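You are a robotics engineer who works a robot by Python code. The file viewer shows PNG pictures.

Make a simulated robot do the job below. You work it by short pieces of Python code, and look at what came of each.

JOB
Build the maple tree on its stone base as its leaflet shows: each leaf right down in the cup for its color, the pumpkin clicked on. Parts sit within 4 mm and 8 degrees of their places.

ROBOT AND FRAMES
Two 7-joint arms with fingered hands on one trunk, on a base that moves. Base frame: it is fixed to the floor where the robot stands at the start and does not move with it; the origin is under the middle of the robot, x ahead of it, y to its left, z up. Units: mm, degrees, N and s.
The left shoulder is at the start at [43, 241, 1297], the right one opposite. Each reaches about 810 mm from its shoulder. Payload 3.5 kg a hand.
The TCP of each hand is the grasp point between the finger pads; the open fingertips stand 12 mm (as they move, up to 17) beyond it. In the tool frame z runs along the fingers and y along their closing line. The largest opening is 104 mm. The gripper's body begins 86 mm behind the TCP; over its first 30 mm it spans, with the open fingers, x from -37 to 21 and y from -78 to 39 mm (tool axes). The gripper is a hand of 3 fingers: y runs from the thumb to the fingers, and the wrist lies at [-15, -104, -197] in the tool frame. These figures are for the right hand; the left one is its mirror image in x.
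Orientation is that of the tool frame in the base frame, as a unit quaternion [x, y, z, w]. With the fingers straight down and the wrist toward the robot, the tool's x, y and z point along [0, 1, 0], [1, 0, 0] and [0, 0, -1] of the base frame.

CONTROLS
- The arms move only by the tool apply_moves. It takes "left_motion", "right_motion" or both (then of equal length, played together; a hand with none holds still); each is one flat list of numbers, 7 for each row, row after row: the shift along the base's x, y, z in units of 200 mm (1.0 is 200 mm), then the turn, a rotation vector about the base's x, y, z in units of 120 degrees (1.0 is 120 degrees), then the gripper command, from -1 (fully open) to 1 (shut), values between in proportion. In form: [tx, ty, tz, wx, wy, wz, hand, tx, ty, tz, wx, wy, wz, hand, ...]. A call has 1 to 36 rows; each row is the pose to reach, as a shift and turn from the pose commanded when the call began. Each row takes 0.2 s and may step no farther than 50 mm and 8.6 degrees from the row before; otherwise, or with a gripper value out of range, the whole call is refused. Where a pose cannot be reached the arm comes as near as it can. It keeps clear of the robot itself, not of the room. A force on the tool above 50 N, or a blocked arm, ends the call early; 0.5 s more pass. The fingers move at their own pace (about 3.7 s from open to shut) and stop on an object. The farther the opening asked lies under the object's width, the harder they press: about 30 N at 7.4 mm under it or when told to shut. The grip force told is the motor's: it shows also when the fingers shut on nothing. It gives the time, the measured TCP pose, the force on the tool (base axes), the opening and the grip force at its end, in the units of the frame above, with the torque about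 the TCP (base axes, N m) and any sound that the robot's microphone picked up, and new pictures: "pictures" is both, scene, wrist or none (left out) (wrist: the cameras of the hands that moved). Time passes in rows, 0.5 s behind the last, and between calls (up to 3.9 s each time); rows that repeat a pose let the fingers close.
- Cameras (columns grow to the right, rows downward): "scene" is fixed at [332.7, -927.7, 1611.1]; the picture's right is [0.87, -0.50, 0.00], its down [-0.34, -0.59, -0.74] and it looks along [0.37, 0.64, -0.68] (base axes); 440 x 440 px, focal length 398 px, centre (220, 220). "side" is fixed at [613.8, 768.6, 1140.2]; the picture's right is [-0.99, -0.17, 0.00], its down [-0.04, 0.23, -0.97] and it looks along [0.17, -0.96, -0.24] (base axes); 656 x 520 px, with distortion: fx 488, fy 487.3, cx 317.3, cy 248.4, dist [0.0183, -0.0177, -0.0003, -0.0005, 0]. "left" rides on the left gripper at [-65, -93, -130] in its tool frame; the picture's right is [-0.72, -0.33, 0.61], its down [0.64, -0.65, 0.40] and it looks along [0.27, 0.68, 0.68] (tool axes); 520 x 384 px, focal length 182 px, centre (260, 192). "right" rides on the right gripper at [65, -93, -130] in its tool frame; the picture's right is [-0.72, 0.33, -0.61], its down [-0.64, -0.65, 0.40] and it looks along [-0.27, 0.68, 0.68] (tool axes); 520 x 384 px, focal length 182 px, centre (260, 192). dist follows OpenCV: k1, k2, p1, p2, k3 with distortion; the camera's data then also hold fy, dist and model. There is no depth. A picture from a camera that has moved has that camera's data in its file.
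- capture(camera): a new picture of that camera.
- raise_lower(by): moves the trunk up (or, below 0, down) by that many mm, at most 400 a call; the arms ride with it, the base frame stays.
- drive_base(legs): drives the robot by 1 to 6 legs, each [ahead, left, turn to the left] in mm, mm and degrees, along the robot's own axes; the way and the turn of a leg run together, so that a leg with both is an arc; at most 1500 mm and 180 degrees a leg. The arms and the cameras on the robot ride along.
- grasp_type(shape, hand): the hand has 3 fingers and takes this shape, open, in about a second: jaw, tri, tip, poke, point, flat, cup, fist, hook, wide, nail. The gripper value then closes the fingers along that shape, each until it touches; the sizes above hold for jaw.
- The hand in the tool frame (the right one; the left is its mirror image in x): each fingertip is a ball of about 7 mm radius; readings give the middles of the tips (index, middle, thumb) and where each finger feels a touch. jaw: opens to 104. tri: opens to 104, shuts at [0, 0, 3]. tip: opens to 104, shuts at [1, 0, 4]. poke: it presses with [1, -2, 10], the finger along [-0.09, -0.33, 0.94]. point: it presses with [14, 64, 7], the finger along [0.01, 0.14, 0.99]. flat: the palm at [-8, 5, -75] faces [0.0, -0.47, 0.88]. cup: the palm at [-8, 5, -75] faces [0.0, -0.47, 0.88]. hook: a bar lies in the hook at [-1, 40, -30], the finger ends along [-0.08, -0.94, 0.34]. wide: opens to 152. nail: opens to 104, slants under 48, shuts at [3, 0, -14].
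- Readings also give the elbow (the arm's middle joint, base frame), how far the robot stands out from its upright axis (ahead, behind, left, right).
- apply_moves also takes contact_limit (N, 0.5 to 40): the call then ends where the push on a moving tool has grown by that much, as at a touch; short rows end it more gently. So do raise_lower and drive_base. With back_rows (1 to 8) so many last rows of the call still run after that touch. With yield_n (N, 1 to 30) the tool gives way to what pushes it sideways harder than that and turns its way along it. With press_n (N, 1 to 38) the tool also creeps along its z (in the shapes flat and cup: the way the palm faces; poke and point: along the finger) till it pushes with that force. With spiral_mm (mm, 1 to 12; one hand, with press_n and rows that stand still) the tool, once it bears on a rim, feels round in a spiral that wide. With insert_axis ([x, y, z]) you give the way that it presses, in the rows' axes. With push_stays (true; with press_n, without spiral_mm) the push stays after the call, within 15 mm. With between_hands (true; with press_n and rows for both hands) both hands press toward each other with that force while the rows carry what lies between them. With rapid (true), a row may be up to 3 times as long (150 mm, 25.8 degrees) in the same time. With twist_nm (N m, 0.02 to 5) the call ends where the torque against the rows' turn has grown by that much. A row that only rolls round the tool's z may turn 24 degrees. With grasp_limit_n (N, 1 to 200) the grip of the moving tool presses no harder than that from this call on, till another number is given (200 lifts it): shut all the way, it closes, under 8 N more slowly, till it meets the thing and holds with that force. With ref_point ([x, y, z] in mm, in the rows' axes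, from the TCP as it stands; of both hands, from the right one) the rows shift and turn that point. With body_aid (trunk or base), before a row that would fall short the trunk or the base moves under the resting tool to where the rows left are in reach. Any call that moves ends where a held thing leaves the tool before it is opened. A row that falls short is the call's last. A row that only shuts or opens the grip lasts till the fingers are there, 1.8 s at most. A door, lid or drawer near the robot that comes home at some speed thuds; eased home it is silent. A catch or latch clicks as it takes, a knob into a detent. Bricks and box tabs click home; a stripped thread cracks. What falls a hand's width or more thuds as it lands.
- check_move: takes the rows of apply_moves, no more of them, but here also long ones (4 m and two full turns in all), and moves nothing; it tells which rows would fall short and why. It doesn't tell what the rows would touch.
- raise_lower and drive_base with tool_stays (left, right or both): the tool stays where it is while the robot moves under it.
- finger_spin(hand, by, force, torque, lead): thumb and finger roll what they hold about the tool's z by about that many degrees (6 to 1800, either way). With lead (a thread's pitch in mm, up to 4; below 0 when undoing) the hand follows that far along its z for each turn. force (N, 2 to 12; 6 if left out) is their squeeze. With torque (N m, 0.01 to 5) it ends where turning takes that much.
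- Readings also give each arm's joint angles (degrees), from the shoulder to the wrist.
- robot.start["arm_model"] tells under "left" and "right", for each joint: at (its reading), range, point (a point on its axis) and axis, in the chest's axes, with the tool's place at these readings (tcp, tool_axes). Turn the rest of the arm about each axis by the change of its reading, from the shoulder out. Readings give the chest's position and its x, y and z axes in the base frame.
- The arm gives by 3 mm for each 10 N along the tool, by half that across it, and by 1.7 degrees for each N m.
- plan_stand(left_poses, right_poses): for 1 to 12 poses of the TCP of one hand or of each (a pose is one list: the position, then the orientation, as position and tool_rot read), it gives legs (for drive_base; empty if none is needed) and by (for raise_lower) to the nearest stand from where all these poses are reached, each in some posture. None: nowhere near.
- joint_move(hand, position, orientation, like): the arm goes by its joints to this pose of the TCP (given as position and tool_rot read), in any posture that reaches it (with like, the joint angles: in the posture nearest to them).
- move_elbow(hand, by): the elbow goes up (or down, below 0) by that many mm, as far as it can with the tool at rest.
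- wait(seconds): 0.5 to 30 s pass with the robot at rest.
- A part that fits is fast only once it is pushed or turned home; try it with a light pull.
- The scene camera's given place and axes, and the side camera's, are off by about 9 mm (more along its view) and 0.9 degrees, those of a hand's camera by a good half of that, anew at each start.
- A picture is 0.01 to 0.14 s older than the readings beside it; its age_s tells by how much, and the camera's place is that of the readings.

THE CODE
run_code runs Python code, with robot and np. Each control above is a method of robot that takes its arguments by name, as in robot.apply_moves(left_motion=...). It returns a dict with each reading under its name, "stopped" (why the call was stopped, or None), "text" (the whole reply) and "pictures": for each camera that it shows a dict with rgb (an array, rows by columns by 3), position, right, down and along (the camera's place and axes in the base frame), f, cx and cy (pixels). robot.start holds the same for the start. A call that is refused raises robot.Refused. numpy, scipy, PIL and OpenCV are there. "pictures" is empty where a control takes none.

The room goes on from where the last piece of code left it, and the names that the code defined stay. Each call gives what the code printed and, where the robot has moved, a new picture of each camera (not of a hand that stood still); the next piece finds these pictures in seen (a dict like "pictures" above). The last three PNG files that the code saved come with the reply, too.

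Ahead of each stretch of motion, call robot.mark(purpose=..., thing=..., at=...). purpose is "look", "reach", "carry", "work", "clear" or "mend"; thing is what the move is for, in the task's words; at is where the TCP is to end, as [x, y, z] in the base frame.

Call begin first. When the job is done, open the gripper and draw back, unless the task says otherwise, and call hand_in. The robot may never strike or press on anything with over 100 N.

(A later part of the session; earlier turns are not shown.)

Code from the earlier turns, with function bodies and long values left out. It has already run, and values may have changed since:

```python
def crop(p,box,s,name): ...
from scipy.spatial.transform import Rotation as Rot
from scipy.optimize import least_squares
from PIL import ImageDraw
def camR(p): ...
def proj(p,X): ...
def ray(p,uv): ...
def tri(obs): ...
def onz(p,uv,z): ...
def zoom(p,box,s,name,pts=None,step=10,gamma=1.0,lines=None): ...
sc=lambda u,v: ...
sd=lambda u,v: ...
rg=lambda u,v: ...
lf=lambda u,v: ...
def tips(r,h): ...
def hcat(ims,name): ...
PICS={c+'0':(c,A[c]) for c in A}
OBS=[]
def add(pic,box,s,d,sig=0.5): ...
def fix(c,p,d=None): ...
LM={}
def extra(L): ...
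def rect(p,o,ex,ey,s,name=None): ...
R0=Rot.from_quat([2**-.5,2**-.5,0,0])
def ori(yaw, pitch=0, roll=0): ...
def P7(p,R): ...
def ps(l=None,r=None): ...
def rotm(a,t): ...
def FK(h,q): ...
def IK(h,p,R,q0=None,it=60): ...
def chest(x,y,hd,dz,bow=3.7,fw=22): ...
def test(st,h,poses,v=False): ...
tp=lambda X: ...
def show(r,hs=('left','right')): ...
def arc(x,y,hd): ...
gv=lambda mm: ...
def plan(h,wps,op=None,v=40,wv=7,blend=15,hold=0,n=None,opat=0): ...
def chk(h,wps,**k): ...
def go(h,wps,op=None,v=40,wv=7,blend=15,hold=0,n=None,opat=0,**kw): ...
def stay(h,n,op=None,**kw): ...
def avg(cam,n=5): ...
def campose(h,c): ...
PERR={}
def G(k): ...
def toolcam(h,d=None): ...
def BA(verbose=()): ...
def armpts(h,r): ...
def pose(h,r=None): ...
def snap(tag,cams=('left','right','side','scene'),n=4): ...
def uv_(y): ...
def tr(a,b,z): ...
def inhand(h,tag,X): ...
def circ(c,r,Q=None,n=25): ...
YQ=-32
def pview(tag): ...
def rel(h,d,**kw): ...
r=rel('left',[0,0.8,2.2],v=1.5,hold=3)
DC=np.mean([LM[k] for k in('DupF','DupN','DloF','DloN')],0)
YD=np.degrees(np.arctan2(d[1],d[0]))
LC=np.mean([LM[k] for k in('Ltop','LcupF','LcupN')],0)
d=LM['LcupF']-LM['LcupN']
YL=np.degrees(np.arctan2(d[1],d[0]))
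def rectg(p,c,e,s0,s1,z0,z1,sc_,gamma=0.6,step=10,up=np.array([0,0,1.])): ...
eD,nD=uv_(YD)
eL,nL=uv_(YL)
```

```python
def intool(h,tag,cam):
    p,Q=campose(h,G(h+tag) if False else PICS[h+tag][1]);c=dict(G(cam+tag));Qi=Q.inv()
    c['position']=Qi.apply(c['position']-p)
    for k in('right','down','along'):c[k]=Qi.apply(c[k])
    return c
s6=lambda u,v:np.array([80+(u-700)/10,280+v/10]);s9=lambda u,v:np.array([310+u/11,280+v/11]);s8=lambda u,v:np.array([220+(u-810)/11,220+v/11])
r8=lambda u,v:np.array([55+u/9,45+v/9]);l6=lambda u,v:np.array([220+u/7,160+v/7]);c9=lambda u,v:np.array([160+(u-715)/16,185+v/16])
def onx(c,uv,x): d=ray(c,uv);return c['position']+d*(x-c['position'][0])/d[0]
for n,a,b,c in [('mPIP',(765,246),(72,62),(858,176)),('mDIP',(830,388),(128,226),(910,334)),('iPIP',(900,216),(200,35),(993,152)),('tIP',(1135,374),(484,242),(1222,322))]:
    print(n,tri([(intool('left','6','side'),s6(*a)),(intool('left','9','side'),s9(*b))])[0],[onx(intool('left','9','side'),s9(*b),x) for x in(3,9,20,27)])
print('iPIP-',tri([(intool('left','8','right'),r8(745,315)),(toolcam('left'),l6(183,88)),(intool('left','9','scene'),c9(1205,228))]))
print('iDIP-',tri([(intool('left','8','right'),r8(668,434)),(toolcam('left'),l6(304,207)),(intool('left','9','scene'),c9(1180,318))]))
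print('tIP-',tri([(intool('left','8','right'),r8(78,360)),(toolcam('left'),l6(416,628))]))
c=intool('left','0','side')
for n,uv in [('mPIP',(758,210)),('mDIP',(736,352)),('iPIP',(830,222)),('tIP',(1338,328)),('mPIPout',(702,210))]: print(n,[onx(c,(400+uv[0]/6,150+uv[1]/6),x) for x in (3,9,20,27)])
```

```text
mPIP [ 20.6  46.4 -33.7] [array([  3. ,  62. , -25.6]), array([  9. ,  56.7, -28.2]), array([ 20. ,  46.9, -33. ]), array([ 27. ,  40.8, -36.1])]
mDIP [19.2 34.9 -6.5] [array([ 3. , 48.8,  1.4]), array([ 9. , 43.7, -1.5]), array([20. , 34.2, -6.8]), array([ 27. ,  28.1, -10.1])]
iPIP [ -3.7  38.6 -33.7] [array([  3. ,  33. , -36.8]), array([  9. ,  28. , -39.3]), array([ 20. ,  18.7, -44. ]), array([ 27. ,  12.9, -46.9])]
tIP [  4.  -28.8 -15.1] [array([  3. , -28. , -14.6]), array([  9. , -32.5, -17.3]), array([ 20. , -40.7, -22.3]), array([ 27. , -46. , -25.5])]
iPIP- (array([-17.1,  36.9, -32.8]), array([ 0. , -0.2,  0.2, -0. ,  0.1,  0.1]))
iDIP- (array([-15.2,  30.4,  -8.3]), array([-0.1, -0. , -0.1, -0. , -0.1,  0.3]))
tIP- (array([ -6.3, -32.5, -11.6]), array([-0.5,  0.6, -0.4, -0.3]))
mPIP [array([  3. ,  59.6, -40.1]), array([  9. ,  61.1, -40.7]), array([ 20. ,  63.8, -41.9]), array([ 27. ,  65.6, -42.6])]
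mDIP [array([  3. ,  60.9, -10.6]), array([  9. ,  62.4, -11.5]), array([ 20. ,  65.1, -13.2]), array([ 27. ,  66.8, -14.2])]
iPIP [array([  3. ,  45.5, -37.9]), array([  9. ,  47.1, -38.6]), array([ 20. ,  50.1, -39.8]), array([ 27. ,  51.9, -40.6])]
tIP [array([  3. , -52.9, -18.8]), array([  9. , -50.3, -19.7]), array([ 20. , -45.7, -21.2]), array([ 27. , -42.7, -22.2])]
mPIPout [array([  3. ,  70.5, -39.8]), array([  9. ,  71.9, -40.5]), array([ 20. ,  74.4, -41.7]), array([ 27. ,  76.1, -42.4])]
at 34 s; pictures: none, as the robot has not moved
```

```python
GD=DC+15*eD;GD[2]=888.5
pre=GD+1.0*nD;pre[2]=945
p,Q=pose('left')
wps=[(p+[0,0,75],ori(YQ)),((790,40,1000),ori(-65)),(pre+[0,0,50],ori(YD-90)),(pre,None)]
t=chk('left',wps);print(t)
if t.startswith('every'):
    robot.mark(purpose='clear',thing='pumpkin',at=(p+[0,0,75]).tolist())
    r=stay('left',1,op=54)
    robot.mark(purpose='reach',thing='dark trunk of the maple tree',at=GD.tolist())
    r=go('left',wps,op=23,opat=5,blend=20)
    snap('11')
    def plate(c,e,n,side,dz=0,dark=True):
        o=[(-20,752),(-20,916),(-9,916),(-5.5,911),(-5.5,845),(5.5,845),(5.5,911),(9,916),(20,916),(20,752),(-20,752)] if dark else [(-20,752),(-20,926),(20,926),(20,752),(5.5,752),(5.5,826),(-5.5,826),(-5.5,752),(-20,752)]
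        return np.array([np.array([c[0],c[1],z+dz])+s*e+5*side*n for s,z in o])
    pts=np.vstack([inhand('left','11',r['left_fingertips'])]+[LM[k] for k in('DupF','DupN','DloF','DloN','Ltop','LcupF','LcupN','bFL','bFR','bNL','bNR','sFL','sFR','sNL','sNR')])
    zoom(G('left11'),(200,120,460,330),5,'a.png',pts=pts,gamma=0.6,lines=[plate(DC,eD,nD,1)])
    hcat([zoom(G('side11'),(110,230,220,340),7,None,pts=pts,gamma=0.6),zoom(G('scene11'),(175,90,240,155),10,None,pts=pts,gamma=0.6)],'b.png')
```

```text
every row is in reach
left fingertips at the last pose, as now bent (base frame): [[921.0, 159.0, 941.0], [936.0, 153.0, 941.0], [937.0, 202.0, 942.0]]
t 35.3 stopped: None | base [307.2, 82.2, -12.9] chest [349.5, 71.4, 1217.8]
left [691.3, -75.6, 799.6] ypr [-32.3  -0.5  -0.4] F [0.5, -1.3, 0.0] M [0.0, 0.03, 0.02] open 53.4 grip 0.0 
  tips [[-5.9, 33.8, 3.7], [11.0, 34.9, 3.7], [0.5, -34.6, 3.3]] q [26.9, 1.1, -58.4, 98.2, -6.3, -78.9, 41.8] elbow [531.6, 258.3, 937.1]
   left_mean force : [-0.17, 0.01, -0.77]
   right_mean force : [0.01, -0.07, 0.13]
   left joints allow a turn about the tool's z of : [140.0, -20.0]
t 38.9 stopped: None | base [307.2, 82.2, -12.9] chest [349.4, 71.4, 1217.8]
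left [931.5, 176.4, 944.0] ypr [-103.6    0.4    0.1] F [-0.7, 0.1, 0.0] M [0.0, 0.02, -0.02] open 23.0 grip 0.1 
  tips [[-5.9, 17.9, 4.2], [10.9, 17.9, 3.7], [0.2, -19.6, 2.6]] q [69.9, 23.8, -34.5, 47.7, 78.6, -95.1, -78.6] elbow [703.7, 345.5, 1110.5]
   left joints allow a turn about the tool's z of : [10.0, -150.0]
left settled [932.1 177.5 945.5] [-103.5    0.3    0.1] spread [0. 0. 0.]
right settled [ 738.  -295.5  925.5] [-12.9   0.1  -0.1] spread [0. 0. 0.]
at 39 s; pictures: scene, left, side, a.png, b.png
```

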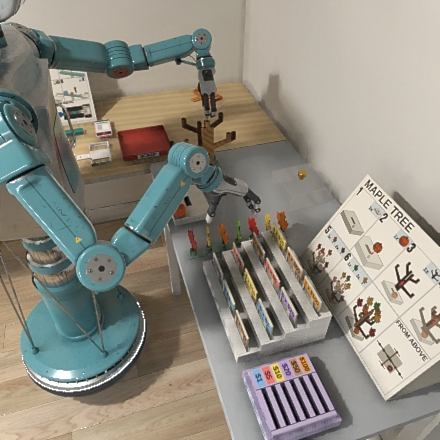

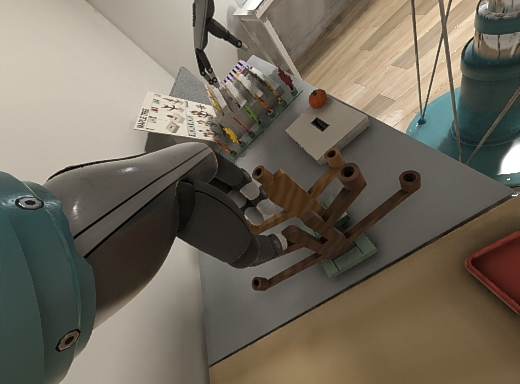

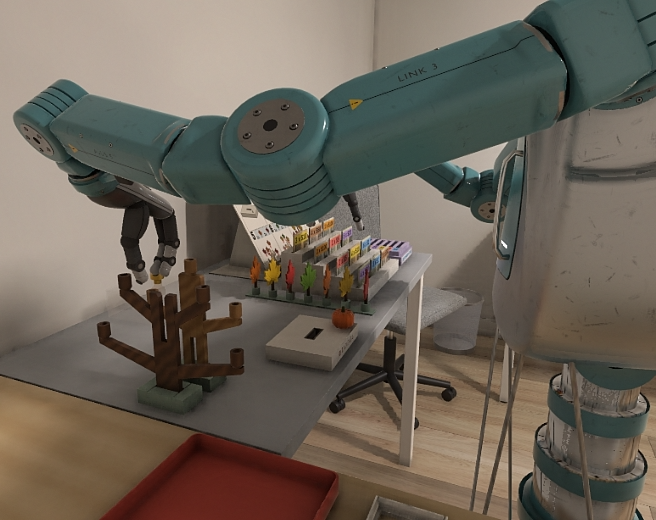

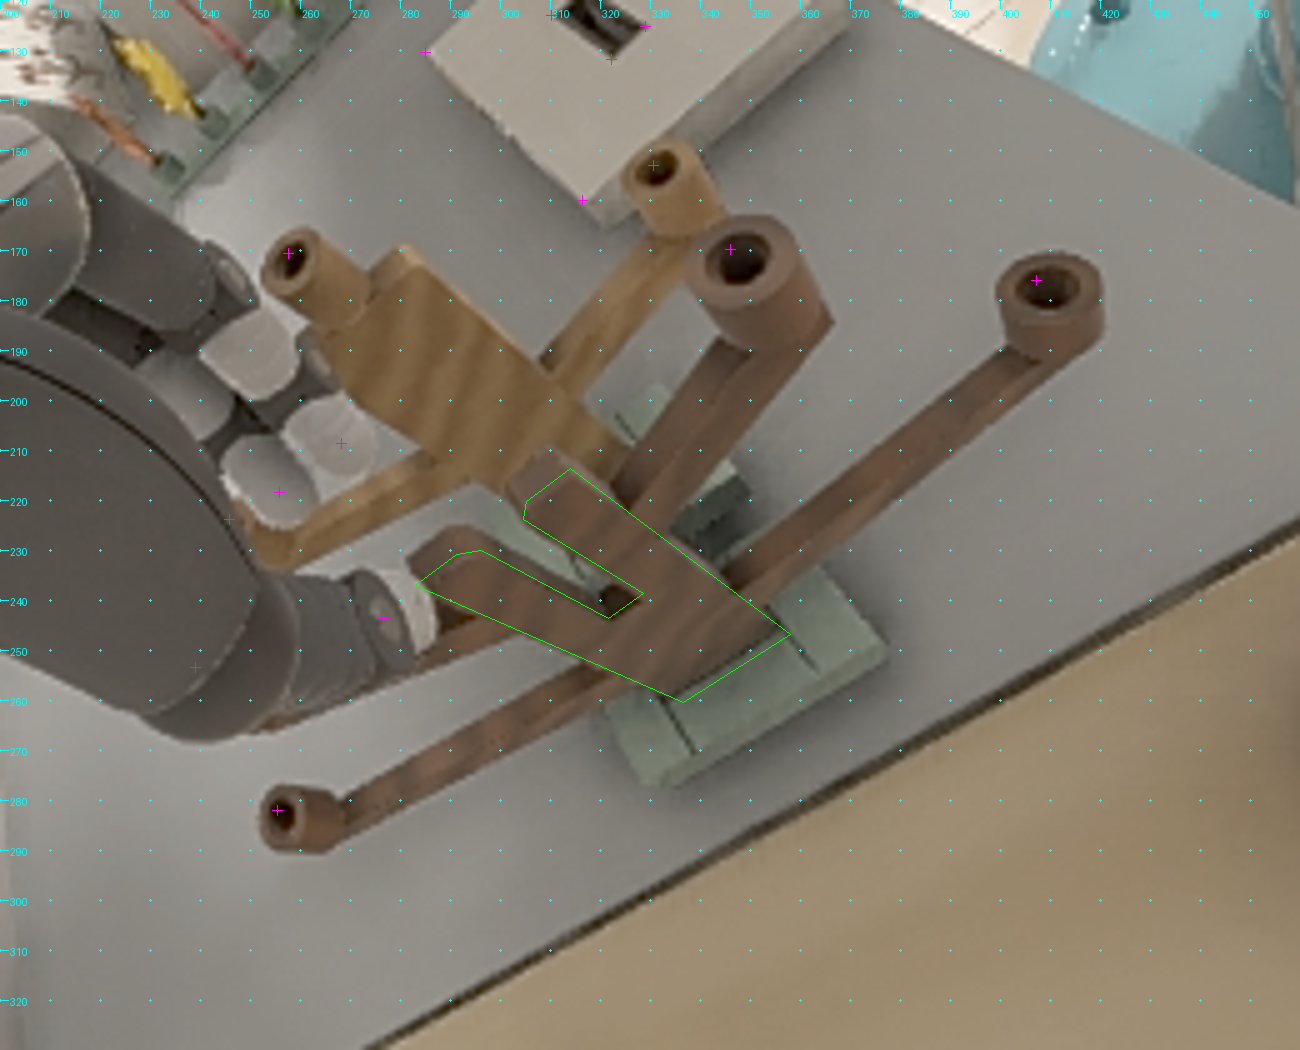

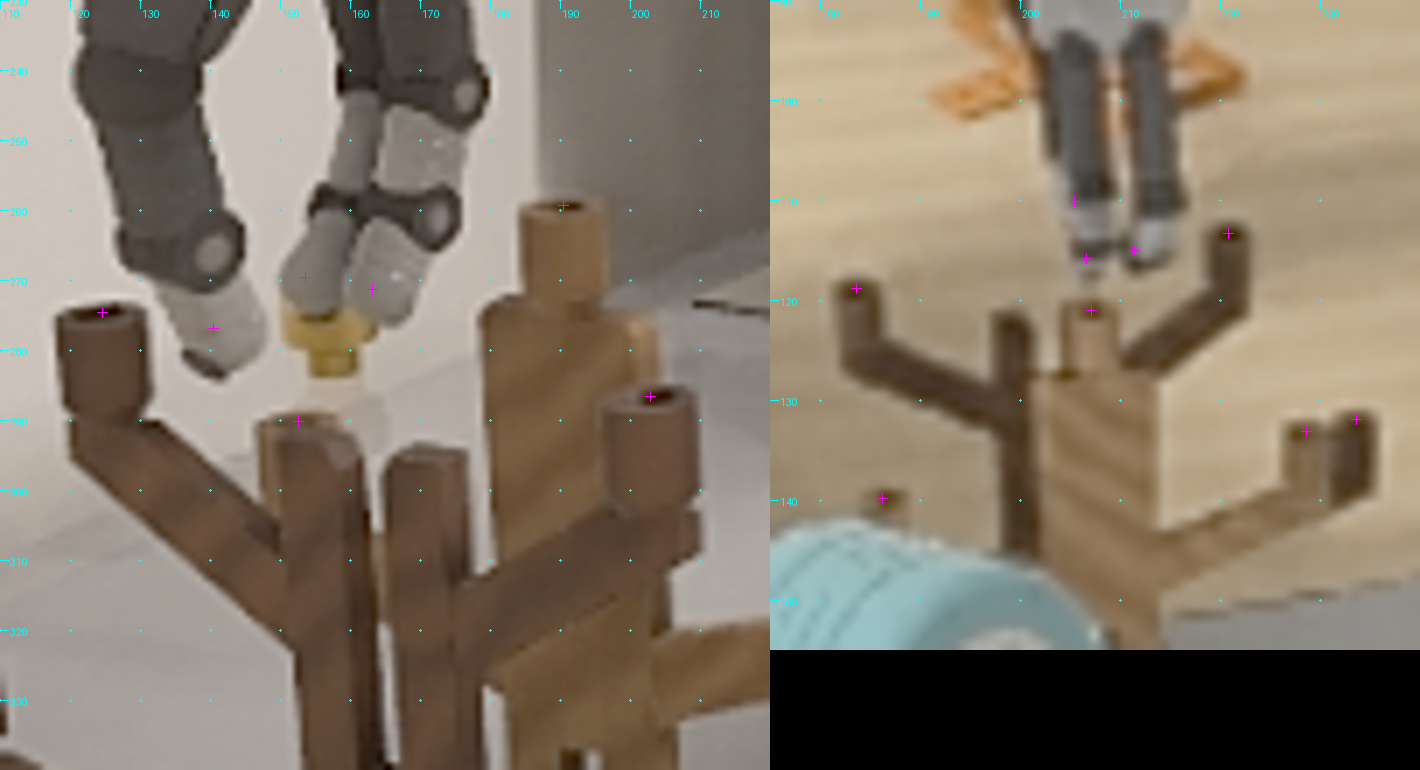

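```python
add('left11',(200,120),5,dict(Ltop=(291,261),LcupN=(654,169),DupN=(737,259),DloN=(1047,287),DloF=(283,816),bFL=(585,201),bFR=(426,53),rFL=(166,196)),0.5)
def true(h,tag):
    c=G(h+tag);t=toolcam(h);Q=Rot.from_matrix(camR(c).T@camR(t));return c['position']-Q.apply(t['position']),Q
def ypr(Q): return (Q*R0.inv()).as_euler('ZYX',degrees=True)
BA(['DupF','DupN','DloF','DloN','Ltop','LcupF','LcupN'])
print({k:np.round(v,2).tolist() for k,v in PERR.items()})
DC=np.mean([LM[k] for k in('DupF','DupN','DloF','DloN')],0);d=LM['DloF']-LM['DloN'];YD=np.degrees(np.arctan2(d[1],d[0]))
LC=np.mean([LM[k] for k in('Ltop','LcupF','LcupN')],0);d=LM['LcupF']-LM['LcupN'];YL=np.degrees(np.arctan2(d[1],d[0]));print(DC,YD,LC,YL)
eD,nD=uv_(YD);eL,nL=uv_(YL)
p,Q=true('left','11');print(p,ypr(Q),(p-DC)@eD,(p-DC)@nD)
GD=DC+15*eD;GD[2]=888.5
print(chk('left',[(GD,ori(YD-90))]))
```

```text
scene [1.02, 7.65, 7.43, -0.12, 0.35, 0.41] [3.46, 3.86, 3.22, 0.18, 0.16, 0.13]
side [4.46, 3.61, -5.36, -0.23, 0.72, -0.21] [2.04, 1.72, 1.38, 0.11, 0.12, 0.08]
left [-1.9, 1.61, 0.1, -0.54, -0.99, -0.33] [0.73, 0.72, 0.95, 0.11, 0.11, 0.11]
right [-0.92, -5.41, -0.3, -0.64, -0.22, -0.03] [1.33, 1.22, 1.23, 0.14, 0.18, 0.14]
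  out right8 t1 [1.8 0.1]
  out right8 t5 [1.5 0.4]
  out left11 rFL [-0.3  2.3]
DupF [980.2 164.6 933.6] [1.2 1.4 0.9]
DupN [851.9 196.  933.6] [0.8 0.9 0.9]
DloF [1027.8  153.9  852.1] [1.  1.  0.9]
DloN [804.4 207.3 852. ] [0.9 0.9 0.9]
Ltop [901.4 119.2 947.6] [0.8 1.2 1. ]
LcupF [974.1 101.5 889.6] [1.  1.  0.9]
LcupN [828.9 136.5 889.7] [0.8 0.9 0.9]
{'right0': [-0.05, -0.05, -0.24, -0.05, -0.0, -0.02], 'left0': [-0.27, -0.04, -0.39, 0.03, -0.02, -0.07], 'left1': [-0.05, 0.1, 0.11, -0.0, 0.0, 0.03], 'right1': [-0.36, 0.19, -0.23, 0.01, -0.02, -0.05], 'left2': [0.03, 0.01, -0.21, -0.0, 0.0, 0.02], 'left5': [-0.04, 0.72, -0.1, -0.03, -0.0, 0.0], 'left4': [0.21, -0.44, -0.05, 0.02, 0.01, -0.01], 'right8': [0.08, 0.08, 0.17, 0.0, -0.03, 0.02], 'left7': [0.26, 0.05, 0.04, -0.0, 0.02, 0.01], 'left9': [0.21, -0.1, 0.39, 0.01, 0.01, -0.0], 'right9': [0.29, -0.41, 0.3, 0.01, 0.04, 0.04], 'left11': [-0.27, -0.3, 0.24, -0.02, -0.03, 0.0]}
[916.1 180.4 892.8] -13.429382698392228 [901.4 119.1 909. ] -13.532025691400799
[932.2 177.  945.7] [-103.5    0.3    0.1] 16.43865007968148 0.442108448441298
every row is in reach
left fingertips at the last pose, as now bent (base frame): [[920.0, 159.0, 883.0], [936.0, 156.0, 883.0], [934.0, 194.0, 884.0]]
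at 39 s; pictures: scene, side
```

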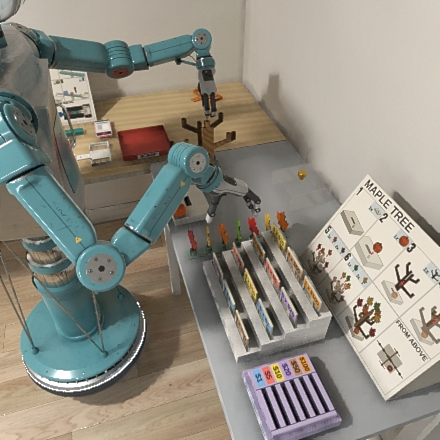

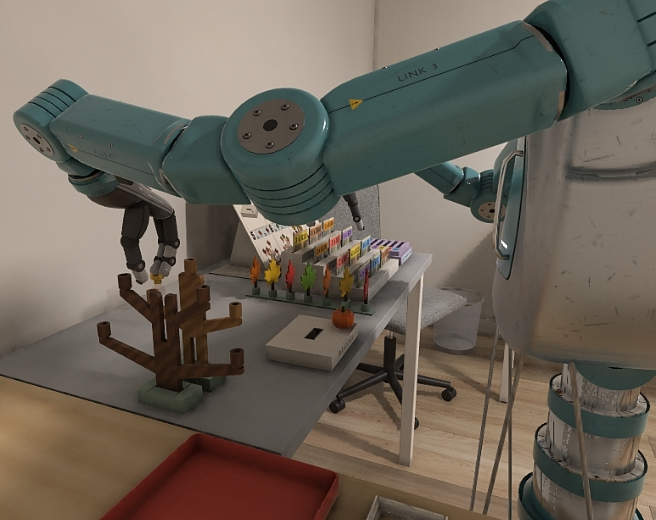

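```python
def goto_true(h,tag,wps,**kw):
    # targets in the fitted frame, as shifts from the fitted hand pose
    p,Q=true(h,tag);p0,Q0=pose(h)
    return go(h,[(np.array(a)-p+p0,None if b is None else b*Q.inv()*Q0) for a,b in wps],**kw)
robot.mark(purpose='reach',thing='dark trunk of the maple tree',at=GD.tolist())
r=goto_true('left','11',[(GD+0.5*eD-0.3*nD,ori(YD-90))],v=18)
if r['stopped'] is None and np.linalg.norm(r['left_contact_force'])<3 and 'left_touch' not in r:
    r=stay('left',1,op=0,grasp_limit_n=30)
snap('12',('left','side','scene'))
print(r['text'][-200:])
pts=np.vstack([inhand('left','12',r['left_fingertips'])]+[LM[k] for k in('DupF','DupN','DloF','DloN','Ltop','LcupF','LcupN','bFL','bFR','bNL','bNR','sFL','sFR','sNL','sNR')])
zoom(G('left12'),(180,80,440,300),5,'a.png',pts=pts,gamma=0.6,lines=[plate(DC,eD,nD,1)])
hcat([zoom(G('side12'),(90,250,250,400),5,None,pts=pts,gamma=0.6),zoom(G('scene12'),(175,90,240,155),10,None,pts=pts,gamma=0.6)],'b.png')
```

```text
t 40.5 stopped: None | base [307.2, 82.2, -12.9] chest [349.4, 71.3, 1217.8]
left [929.0, 176.9, 885.7] ypr [-103.4   -0.2   -0.1] F [-0.1, -0.3, -0.1] M [0.04, 0.0, 0.01] open 23.0 grip 0.1 
  tips [[-5.9, 17.9, 4.2], [10.9, 17.9, 3.7], [0.2, -19.6, 2.6]] q [66.4, 21.6, -34.7, 41.2, 77.2, -89.9, -85.5] elbow [697.8, 334.9, 1095.0]
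   left joints allow a turn about the tool's z of : [10.0, -200.0]
t 42.1 stopped: None | base [307.2, 82.2, -12.9] chest [349.4, 71.4, 1217.8]
left [929.1, 177.0, 885.8] ypr [-103.4   -0.2    0. ] F [1.2, -0.2, 0.0] M [-0.03, 0.0, -0.07] open 2.8 grip 30.0 
  tips [[-5.3, 7.0, 2.9], [11.2, 7.6, 4.2], [-0.6, -10.9, 3.4]] q [66.4, 21.7, -34.7, 41.2, 77.3, -89.9, -85.6] elbow [697.8, 334.9, 1095.0]
   left_mean force : [-0.1, 0.06, 0.1]
   left_touch : [[-5.4, 2.6, 3.5], [10.6, 2.7, 4.1], [0.9, -5.7, 3.2]]
   right_mean force : [0.16, -0.01, 0.06]
   left joints allow a turn about the tool's z of : [10.0, -200.0]
left settled [930.7 176.8 887. ] [-103.4   -0.1   -0. ] spread [0. 0. 0.]
 heading: [307.2, 82.2, -12.9]
stands out: [639.0, 240.0, 407.0, 477.0]
chest position: [349.4, 71.4, 1217.8]
chest axes: [[0.9676, -0.2236, -0.1173], [0.2252, 0.9743, 0.0], [0.1143, -0.0264, 0.9931]]
at 42 s; pictures: scene, left, side, a.png, b.png
```

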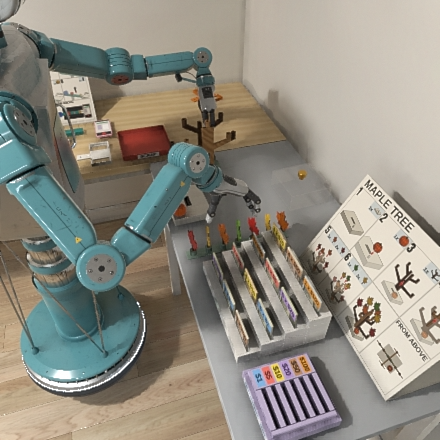

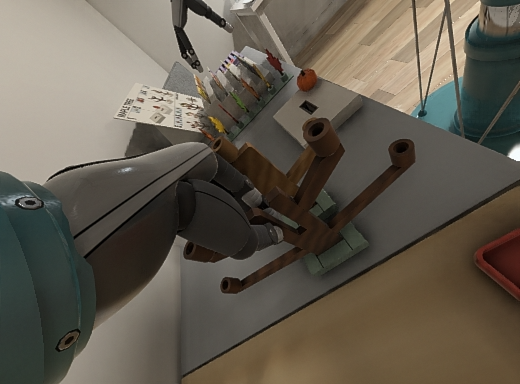

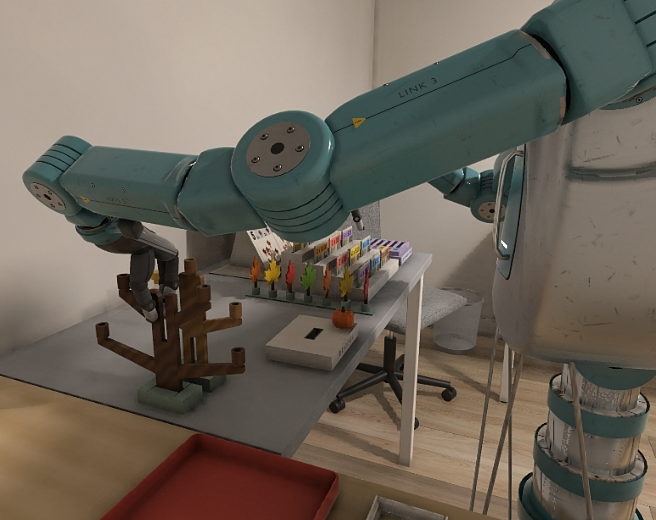

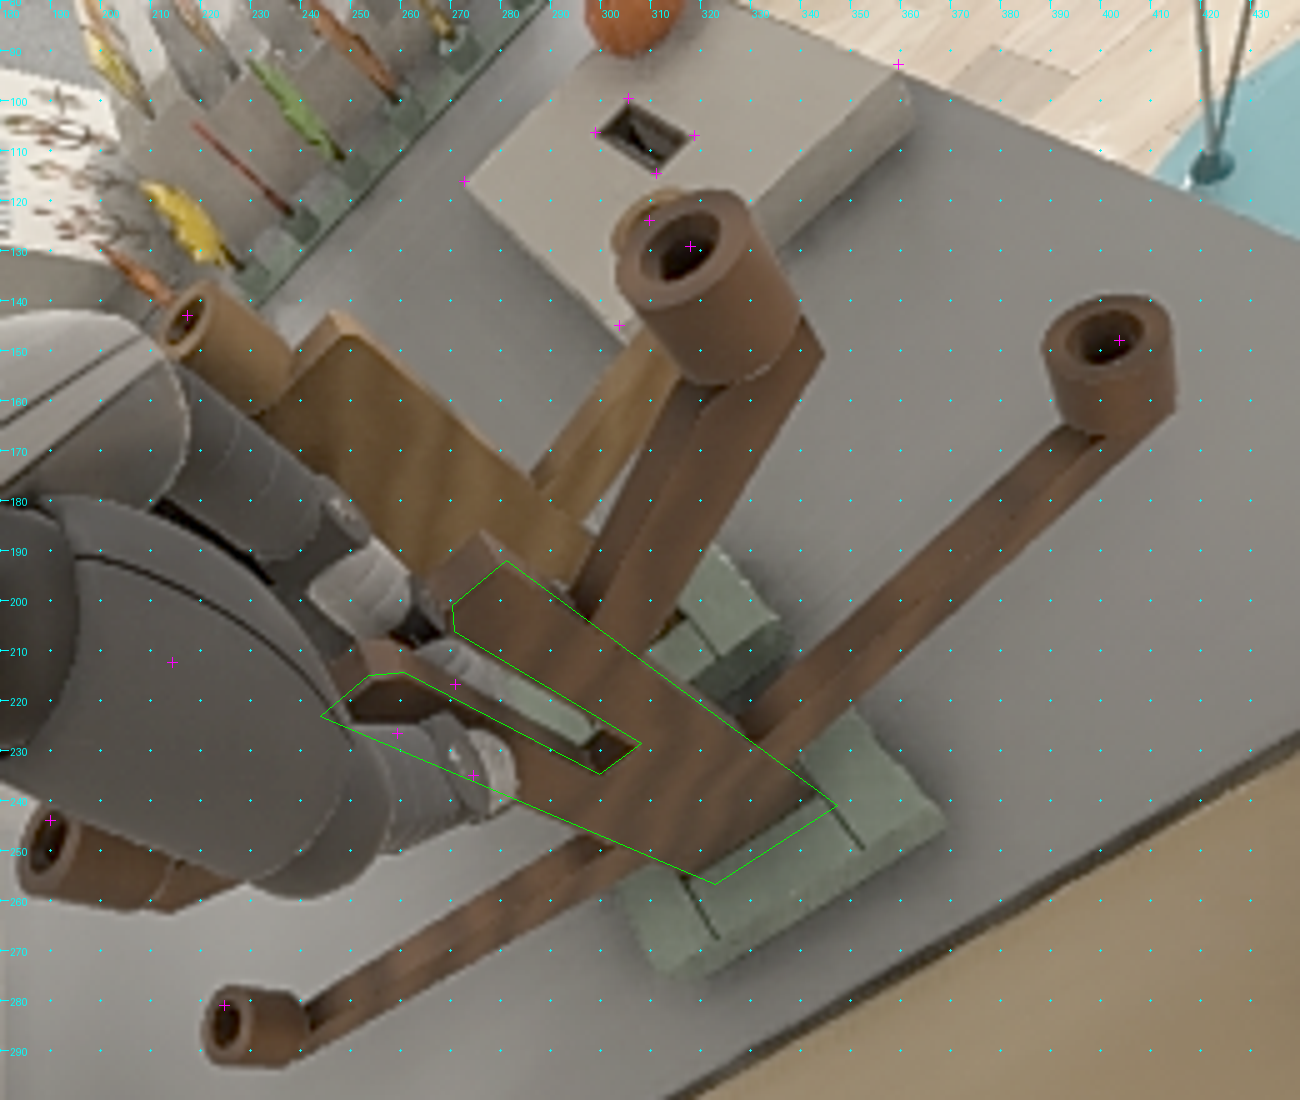

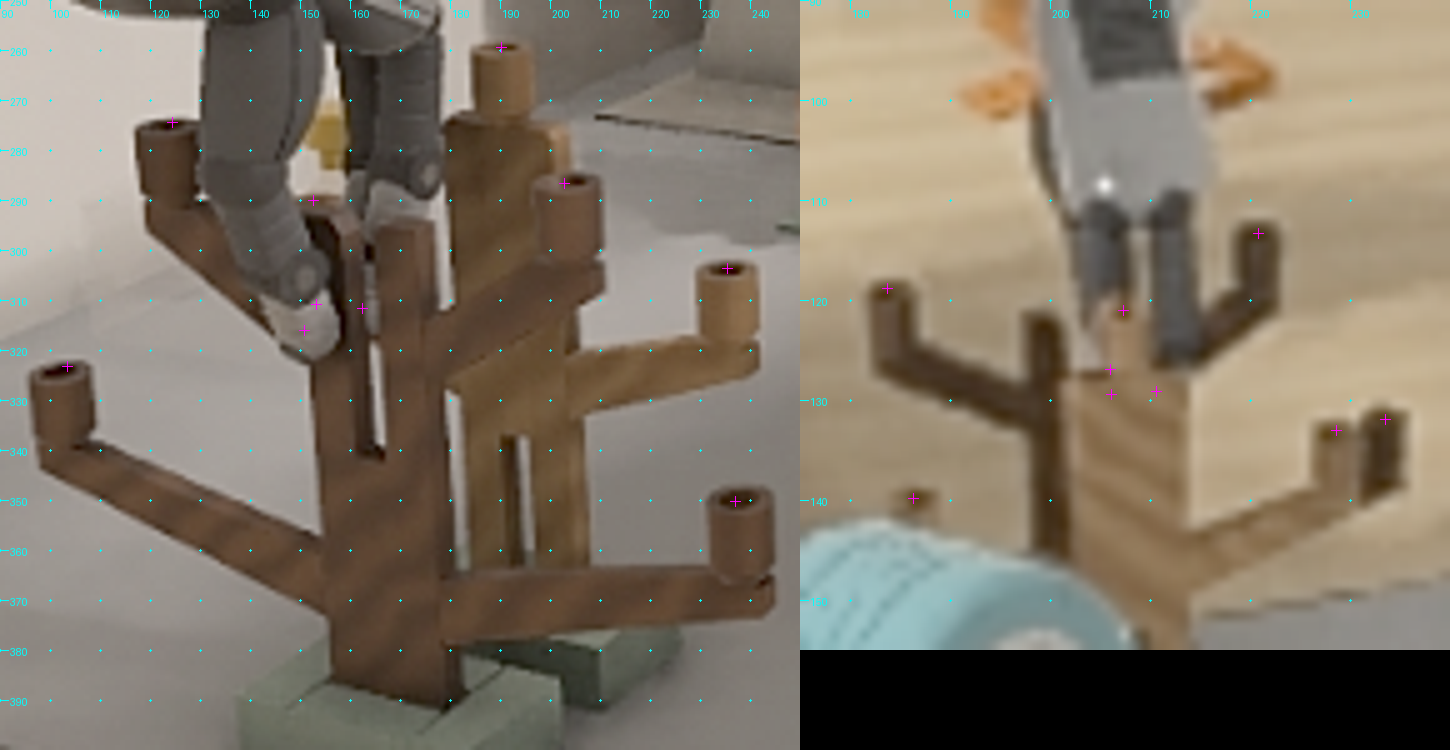

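```python
BC=np.mean([LM[k] for k in('bFL','bFR','bNL','bNR','sFL','sFR','sNL','sNR')],0);d=LM['bFL']+LM['bNL']-LM['bFR']-LM['bNR'];YB=np.degrees(np.arctan2(d[1],d[0]))-90;ea,eb=uv_(YB);print(BC,YB)
# part models: x along the plate, y across, z up from its foot
DM=dict(DupF=(66,0,182),DupN=(-66,0,182),DloF=(115,0,100.5),DloN=(-115,0,100.5))
def fitpart(obs,p0,Q0,prior=(5,3)):
    def res(x):
        Q=Rot.from_rotvec(np.radians(x[3:]))*Q0
        return np.concatenate([(proj(c,p0+x[:3]+Q.apply(np.array(X,float)))-np.array(uv))/sg for c,X,uv,sg in obs]+[x[:3]/prior[0],x[3:]/prior[1]])
    s=least_squares(res,np.zeros(6));sd_=np.sqrt(np.diag(np.linalg.inv(s.jac.T@s.jac)))
    Q=Rot.from_rotvec(np.radians(s.x[3:]))*Q0
    print('fit',p0+s.x[:3],'ypr',np.round(Q.as_euler('ZYX',degrees=True),2).tolist(),'sd',np.round(sd_,2).tolist(),'res',s.fun[:-6]);return p0+s.x[:3],Q
Rz=lambda a:Rot.from_euler('z',a,degrees=True)
z12=lambda u,v:(180+u/5,80+v/5);s12=lambda u,v:(90+u/5,250+v/5)
pD,QD=fitpart([(G('left12'),DM['DupN'],z12(680,250),.5),(G('left12'),DM['DloN'],z12(1105,336),.5),(G('left12'),DM['DloF'],z12(226,1023),.5),(G('left12'),DM['DupF'],z12(48,839),.7),
  (G('side12'),DM['DloN'],s12(742,500),.4),(G('side12'),DM['DloF'],s12(61,371),.4),(G('side12'),DM['DupN'],s12(568,182),.4),(G('side12'),DM['DupF'],s12(167,125),.4)],np.array([DC[0],DC[1],751.6]),Rz(YD))
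p,Q=pose('left');inD=(Q.inv().apply(pD-p),Q.inv()*QD);print(inD[0])
Qt=Rz(YB+90)*inD[1].inv();pt=tr(0,0,790)-Qt.apply(inD[0]);print(pt,ypr(Qt))
wps=[(p+[0,0,58],Q),(p-120*eD+[0,0,68],ori(YD-87)),(p-175*eD-35*nD+[0,0,68],ori(-55)),(tr(-15,100,955),Qt),(pt+[0,0,28],Qt),(pt,Qt)]
t=chk('left',wps,v=32,wv=6.5,blend=9);print(t,len(plan('left',wps,v=32,wv=6.5,blend=9)))
```

```text
[740.7 -28.8 778. ] -11.697701298815971
fit [916.7 180.9 751.1] ypr [-12.01, 0.02, 0.16] sd [0.35, 0.75, 0.25, 0.3, 0.14, 0.15] res [ 0.6 -1.3 -0.5  0.  -0.1 -1.3  1.1 -1.2 -1.4 -0.6 -1.7  0.3 -0.9  0.4 -0.6  0.9]
[-13.7  -1.1 135.3]
[744.3 -15.5 925.3] [-13.1  -0.3   0. ]
every row is in reach
left fingertips at the last pose, as now bent (base frame): [[750.0, -24.0, 922.0], [753.0, -8.0, 921.0], [734.0, -15.0, 922.0]] 25
at 42 s; pictures: scene, side
```

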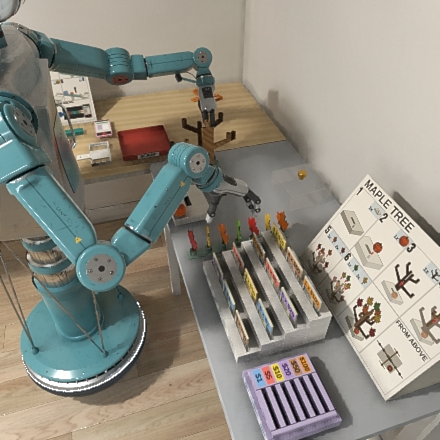

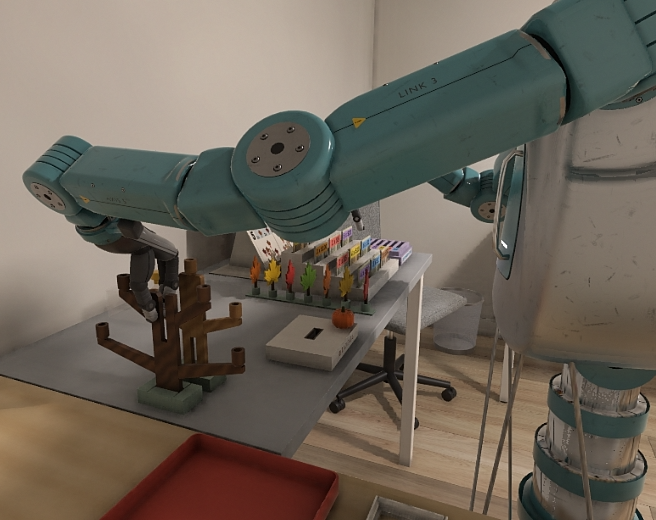

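```python
from scipy.spatial import cKDTree
def seg(a,b,n=12): return np.linspace(a,b,n)
DSK=np.vstack([seg((s*14,0,6),(s*14,0,160),25) for s in(1,-1)]+[seg((s*20,0,53),(s*115,0,76)) for s in(1,-1)]+[seg((s*20,0,128),(s*66,0,157)) for s in(1,-1)]+[seg((s*115,0,76),(s*115,0,95),4) for s in(1,-1)]+[seg((s*66,0,157),(s*66,0,176),4) for s in(1,-1)])
LSK=np.vstack([seg((s*14,0,6),(s*14,0,170),25) for s in(1,-1)]+[seg((s*20,0,95),(s*75,0,113)) for s in(1,-1)]+[seg((s*75,0,113),(s*75,0,132),4) for s in(1,-1)]+[seg((0,0,175),(0,0,190),4)])
HSK=np.vstack([seg((11,8,3),(13,23,-7),3),seg((13,23,-7),(13,38,-33),5),seg((13,38,-33),(10,20,-85),5),seg((-6,8,3),(-10,30,-33),6),seg((0,-10,3),(3,-40,-45),6),seg((3,-40,-45),(0,-55,-95),5)])
def sweep(h,rows,pts_tool,obst):
    p0,Q0=pose(h);t=cKDTree(obst);return np.array([t.query(p0+w[:3]*200+(Rot.from_rotvec(np.radians(w[3:6]*120))*Q0).apply(pts_tool))[0].min() for w in rows])
Lw=np.array([LC[0],LC[1],751.6])+Rz(YL).apply(LSK)
cl=sweep('left',plan('left',wps,v=32,wv=6.5,blend=9),np.vstack([inD[0]+inD[1].apply(DSK),HSK]),Lw);print(cl)
if cl[3:].min()>24:
    robot.mark(purpose='carry',thing='dark trunk of the maple tree',at=(pt-[0,0,35]).tolist())
    r=go('left',[(p+[0,0,35],Q)],v=12)
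    if r['stopped'] is None and abs(r['left_contact_force'][2])<3:
        r=go('left',wps,v=32,wv=6.5,blend=9)
    snap('13')
    def partnow(h,tag,inh): p,Q=true(h,tag);return p+Q.apply(inh[0]),Q*inh[1]
    DOL=np.array([(s,0,z-752) for s,z in [(-20,752),(-20,916),(-9,916),(-5.5,911),(-5.5,845),(5.5,845),(5.5,911),(9,916),(20,916),(20,752),(-20,752)]],float)
    LOL=np.array([(s,0,z-752) for s,z in [(-20,752),(-20,926),(20,926),(20,752),(5.5,752),(5.5,826),(-5.5,826),(-5.5,752),(-20,752)]],float)
    BK=('bFL','bFR','bNL','bNR','sFL','sFR','sNL','sNR')
    def dview(tag,pD,QD):
        pts=np.vstack([pD+QD.apply(list(DM.values()))]+[LM[k] for k in BK]);ln=[pD+QD.apply(DOL+[0,5,0])]
        zoom(G('left'+tag),(170,90,430,320),5,'a.png',pts=pts,gamma=0.6,lines=ln)
        hcat([zoom(G('side'+tag),(260,200,370,350),7,None,pts=pts,gamma=0.6,lines=ln),zoom(G('right'+tag),(0,100,110,260),6,None,pts=pts,gamma=0.6)],'b.png')
    dview('13',*partnow('left','13',inD))
```

```text
[29.6 36.5 43.1 43.7 62.  64.8 65.5 65.2 65.9 67.7 70.8 75.  80.4 81.4 73.6 67.4 63.2 61.6 62.8 66.6 65.3 67.2 80.4 83.4 83.4]
t 43.5 stopped: None | base [307.2, 82.2, -12.9] chest [349.5, 71.4, 1217.8]
left [929.0, 175.4, 921.0] ypr [-103.4   -0.2   -0.1] F [-0.7, 0.5, -0.7] M [0.03, -0.01, 0.0] open 2.5 grip 29.7 
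  tips [[-4.8, 7.8, 3.7], [11.3, 6.5, 4.1], [-0.6, -10.9, 3.4]] q [67.9, 23.1, -33.8, 46.0, 77.7, -93.3, -81.0] elbow [699.6, 346.4, 1103.8]
   left_touch : [[-4.7, 4.6, 2.8], [10.9, 1.5, 3.4], [-0.6, -6.4, 2.7]]
   left joints allow a turn about the tool's z of : [10.0, -210.0]
t 48.8 stopped: None | base [307.2, 82.2, -12.9] chest [349.6, 71.4, 1217.8]
left [744.6, -15.0, 925.0] ypr [-13.4  -0.1   0.1] F [0.3, 0.7, -1.2] M [0.0, -0.03, 0.01] open 1.9 grip 30.1 
  tips [[-4.6, 7.1, 4.1], [9.3, 6.3, 3.8], [-0.1, -10.3, 2.9]] q [51.9, 10.5, -63.6, 112.8, 12.4, -106.5, 66.8] elbow [646.4, 281.7, 1013.2]
   left_touch : [[-5.9, 4.3, 2.2], [7.7, 1.5, 4.0], [-1.5, -6.3, 3.7]]
   left joints allow a turn about the tool's z of : [230.0, -10.0]
left settled [745.4 -14.1 926.1] [-13.3   0.    0.1] spread [0. 0. 0.]
right settled [ 738.  -295.5  925.4] [-12.9   0.1  -0.1] spread [0. 0. 0.]
at 49 s; pictures: scene, left, side, a.png, b.png
```

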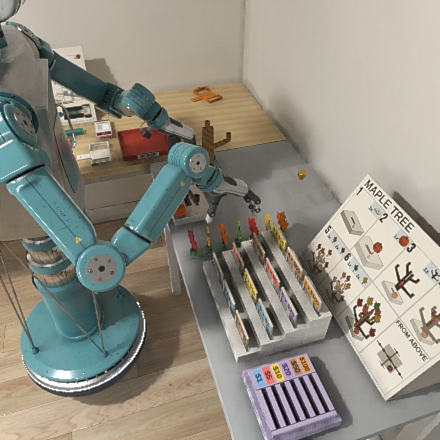

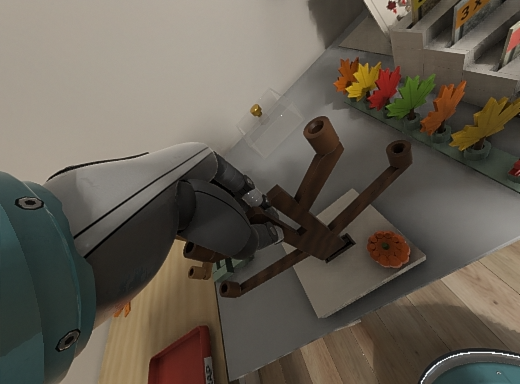

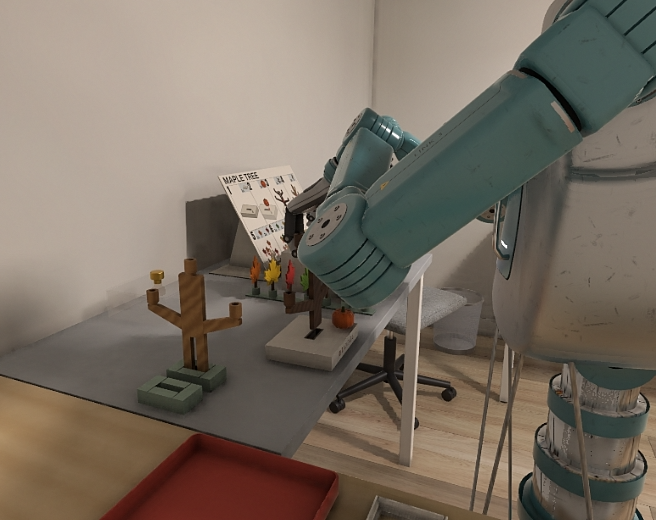

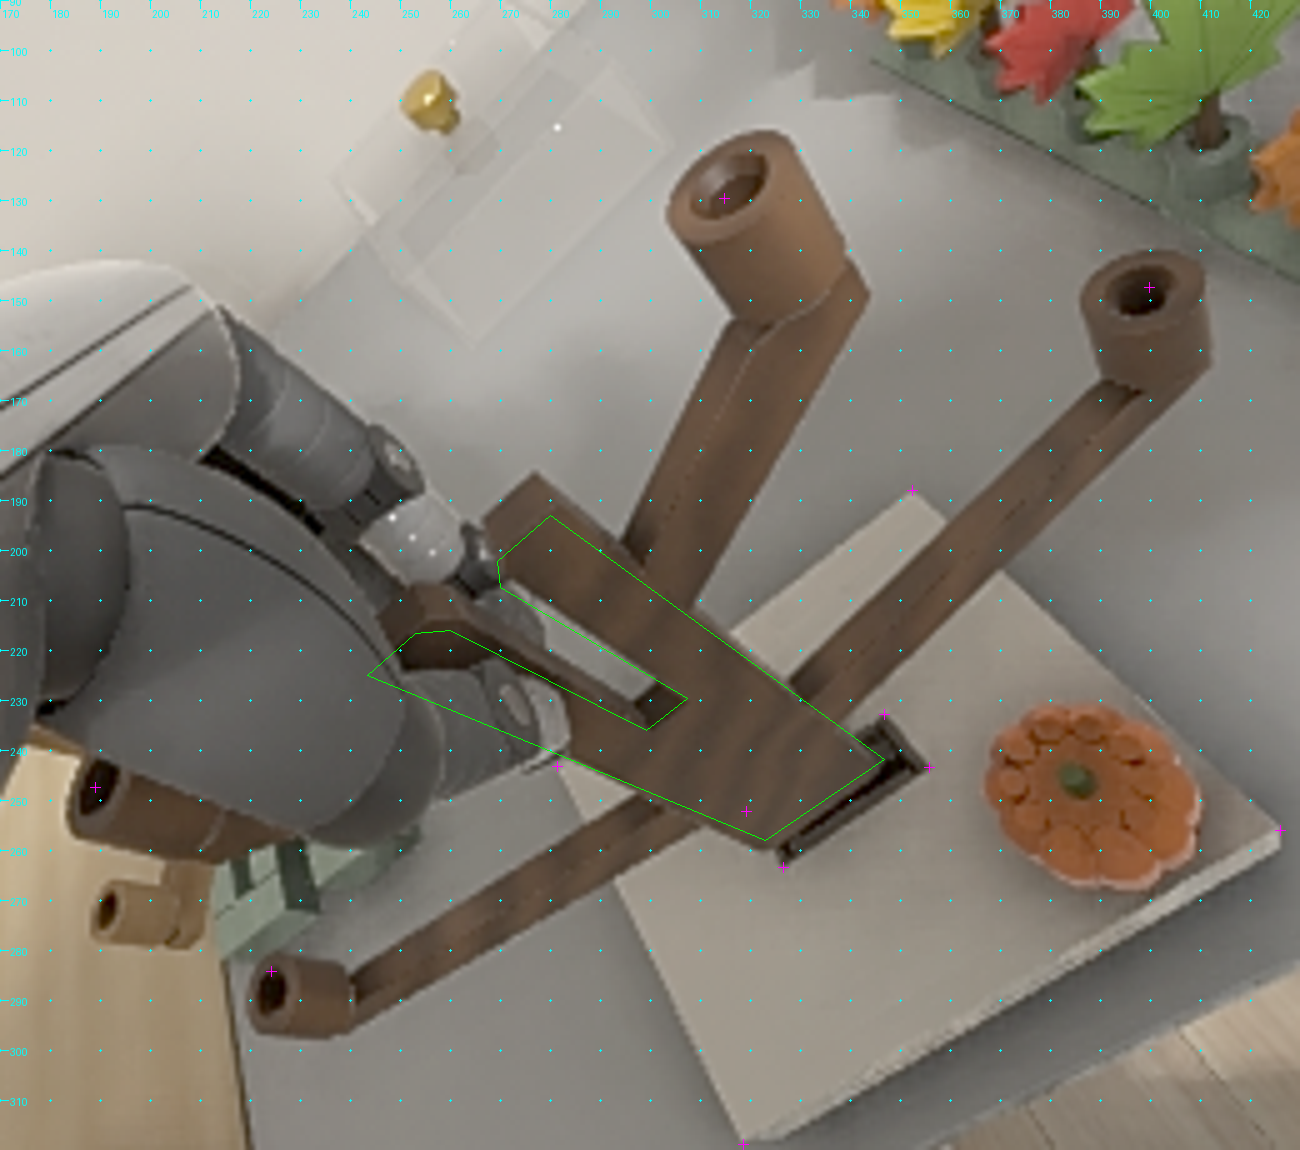

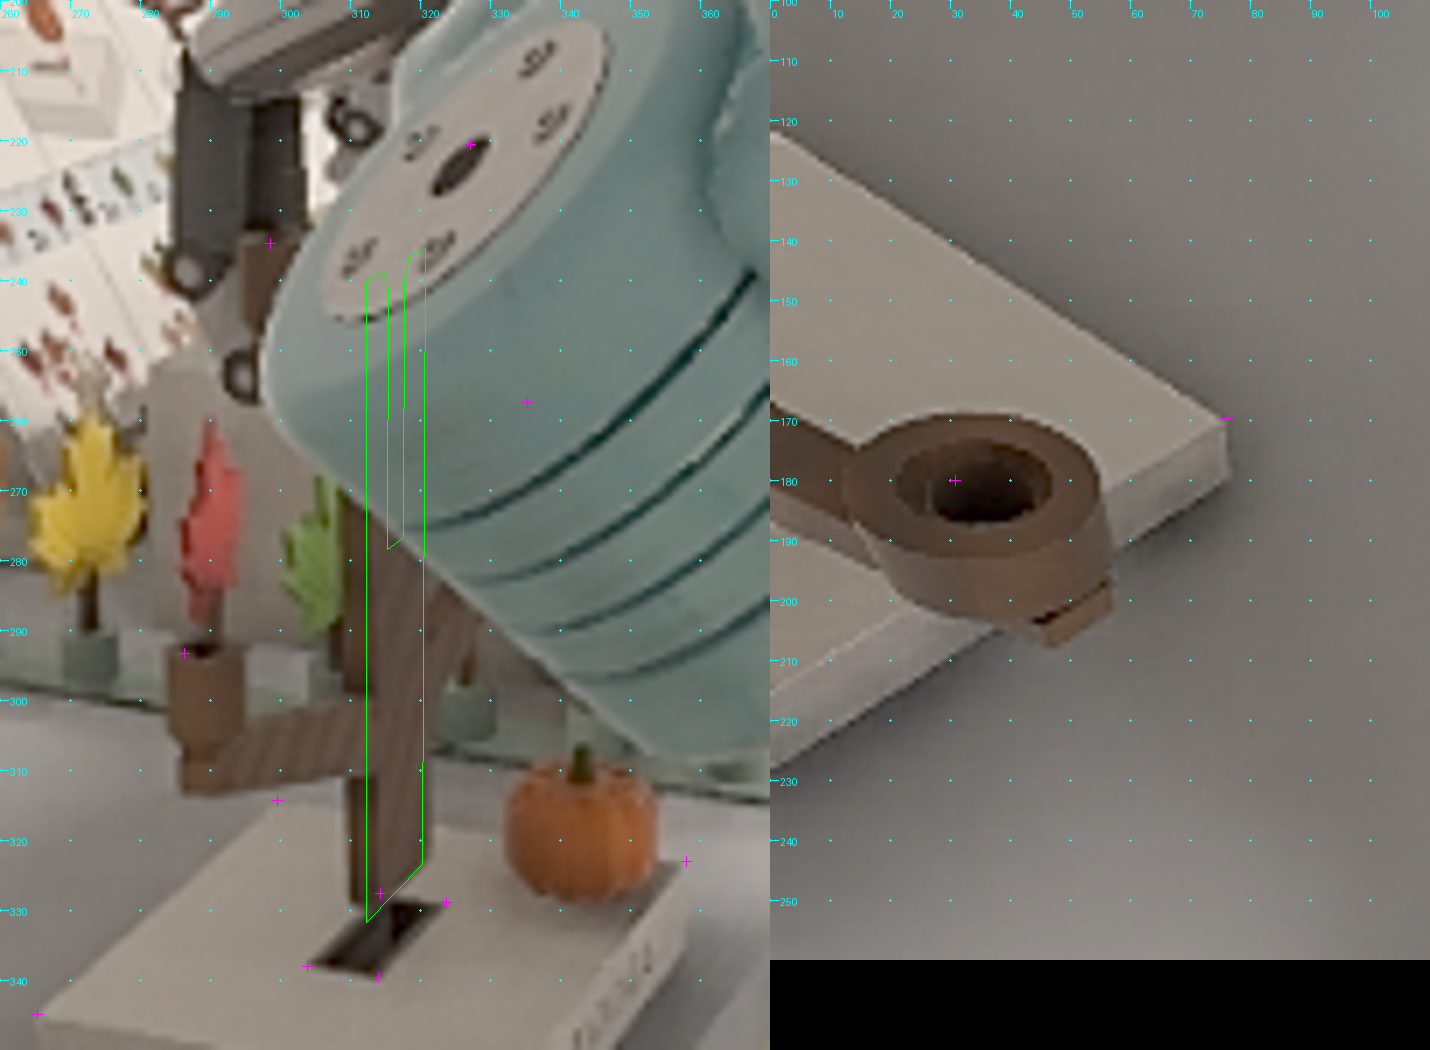

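```python
z13=lambda u,v:(170+u/5,90+v/5);s13=lambda u,v:(260+u/7,200+v/7)
add('left13',(170,90),5,dict(bFR=(912,489),bNR=(1281,829),bNL=(743,1141),sNR=(928,767),sFR=(884,715),sNL=(782,866),knob=(431,96),LcupF=(106,910)),0.5)
OBS[:]=[o for o in OBS if not(o[0]=='left13' and o[1]=='LcupF') and not(o[0]=='left11' and o[1]=='rFL')]
print(proj(G('left13'),LM['LcupN']),z13(106,910));add('left13',(170,90),5,dict(LcupN=(106,910)))
BA(['bFL','bNR'])
PERR['right13']=PERR['right9']
BC=np.mean([LM[k] for k in BK],0);d=LM['bFL']+LM['bNL']-LM['bFR']-LM['bNR'];YB=np.degrees(np.arctan2(d[1],d[0]))-90;ea,eb=uv_(YB);print(BC,YB)
pD,QD=fitpart([(G('left13'),DM['DupN'],z13(729,185),.5),(G('left13'),DM['DloN'],z13(1143,291),.5),(G('left13'),DM['DloF'],z13(270,992),.5),(G('left13'),DM['DupF'],z13(96,789),.7),
  (G('side13'),DM['DloF'],s13(204,649),.4),(G('right13'),DM['DloN'],((973-770)/6,100+481/6),1.0)],*partnow('left','13',inD))
print((pD-BC)@ea,(pD-BC)@eb)
X,e=tri([(G('left13'),np.array(z13(765,850))),(G('side13'),np.array(s13(381,905)))]);print(QD.inv().apply(X-pD),e)
dview('13',pD,QD)
```

```text
[191.  271.7] (191.2, 272.0)
scene [1.37, 7.66, 7.04, -0.12, 0.33, 0.41] [3.46, 3.85, 3.22, 0.18, 0.16, 0.13]
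side [5.02, 3.35, -5.05, -0.25, 0.68, -0.19] [2.01, 1.74, 1.37, 0.11, 0.12, 0.08]
left [-1.85, 1.62, 0.11, -0.53, -1.01, -0.32] [0.73, 0.7, 0.91, 0.11, 0.12, 0.11]
right [-0.93, -5.42, -0.22, -0.63, -0.21, -0.03] [1.32, 1.21, 1.22, 0.14, 0.18, 0.14]
  out right8 t1 [1.8 0.1]
  out right8 t5 [1.5 0.3]
bFL [814.6  32.2 778. ] [0.7 0.7 0.8]
bNR [666.8 -89.9 778.1] [0.7 0.7 0.8]
[740.8 -28.8 778. ] -11.71472708443909
fit [737.5 -24.4 790.9] ypr [79.86, -1.21, 1.67] sd [0.78, 0.45, 0.32, 0.19, 0.36, 0.14] res [-0.1  1.1 -0.3 -0.9 -0.  -0.4  0.2 -0.5  0.7 -0.7 -0.2  0.5]
-4.126864842396242 3.585619604512029
[18.8  4.4  4.9] [ 0.  0. -0. -0.]
at 49 s; pictures: a.png, b.png
```

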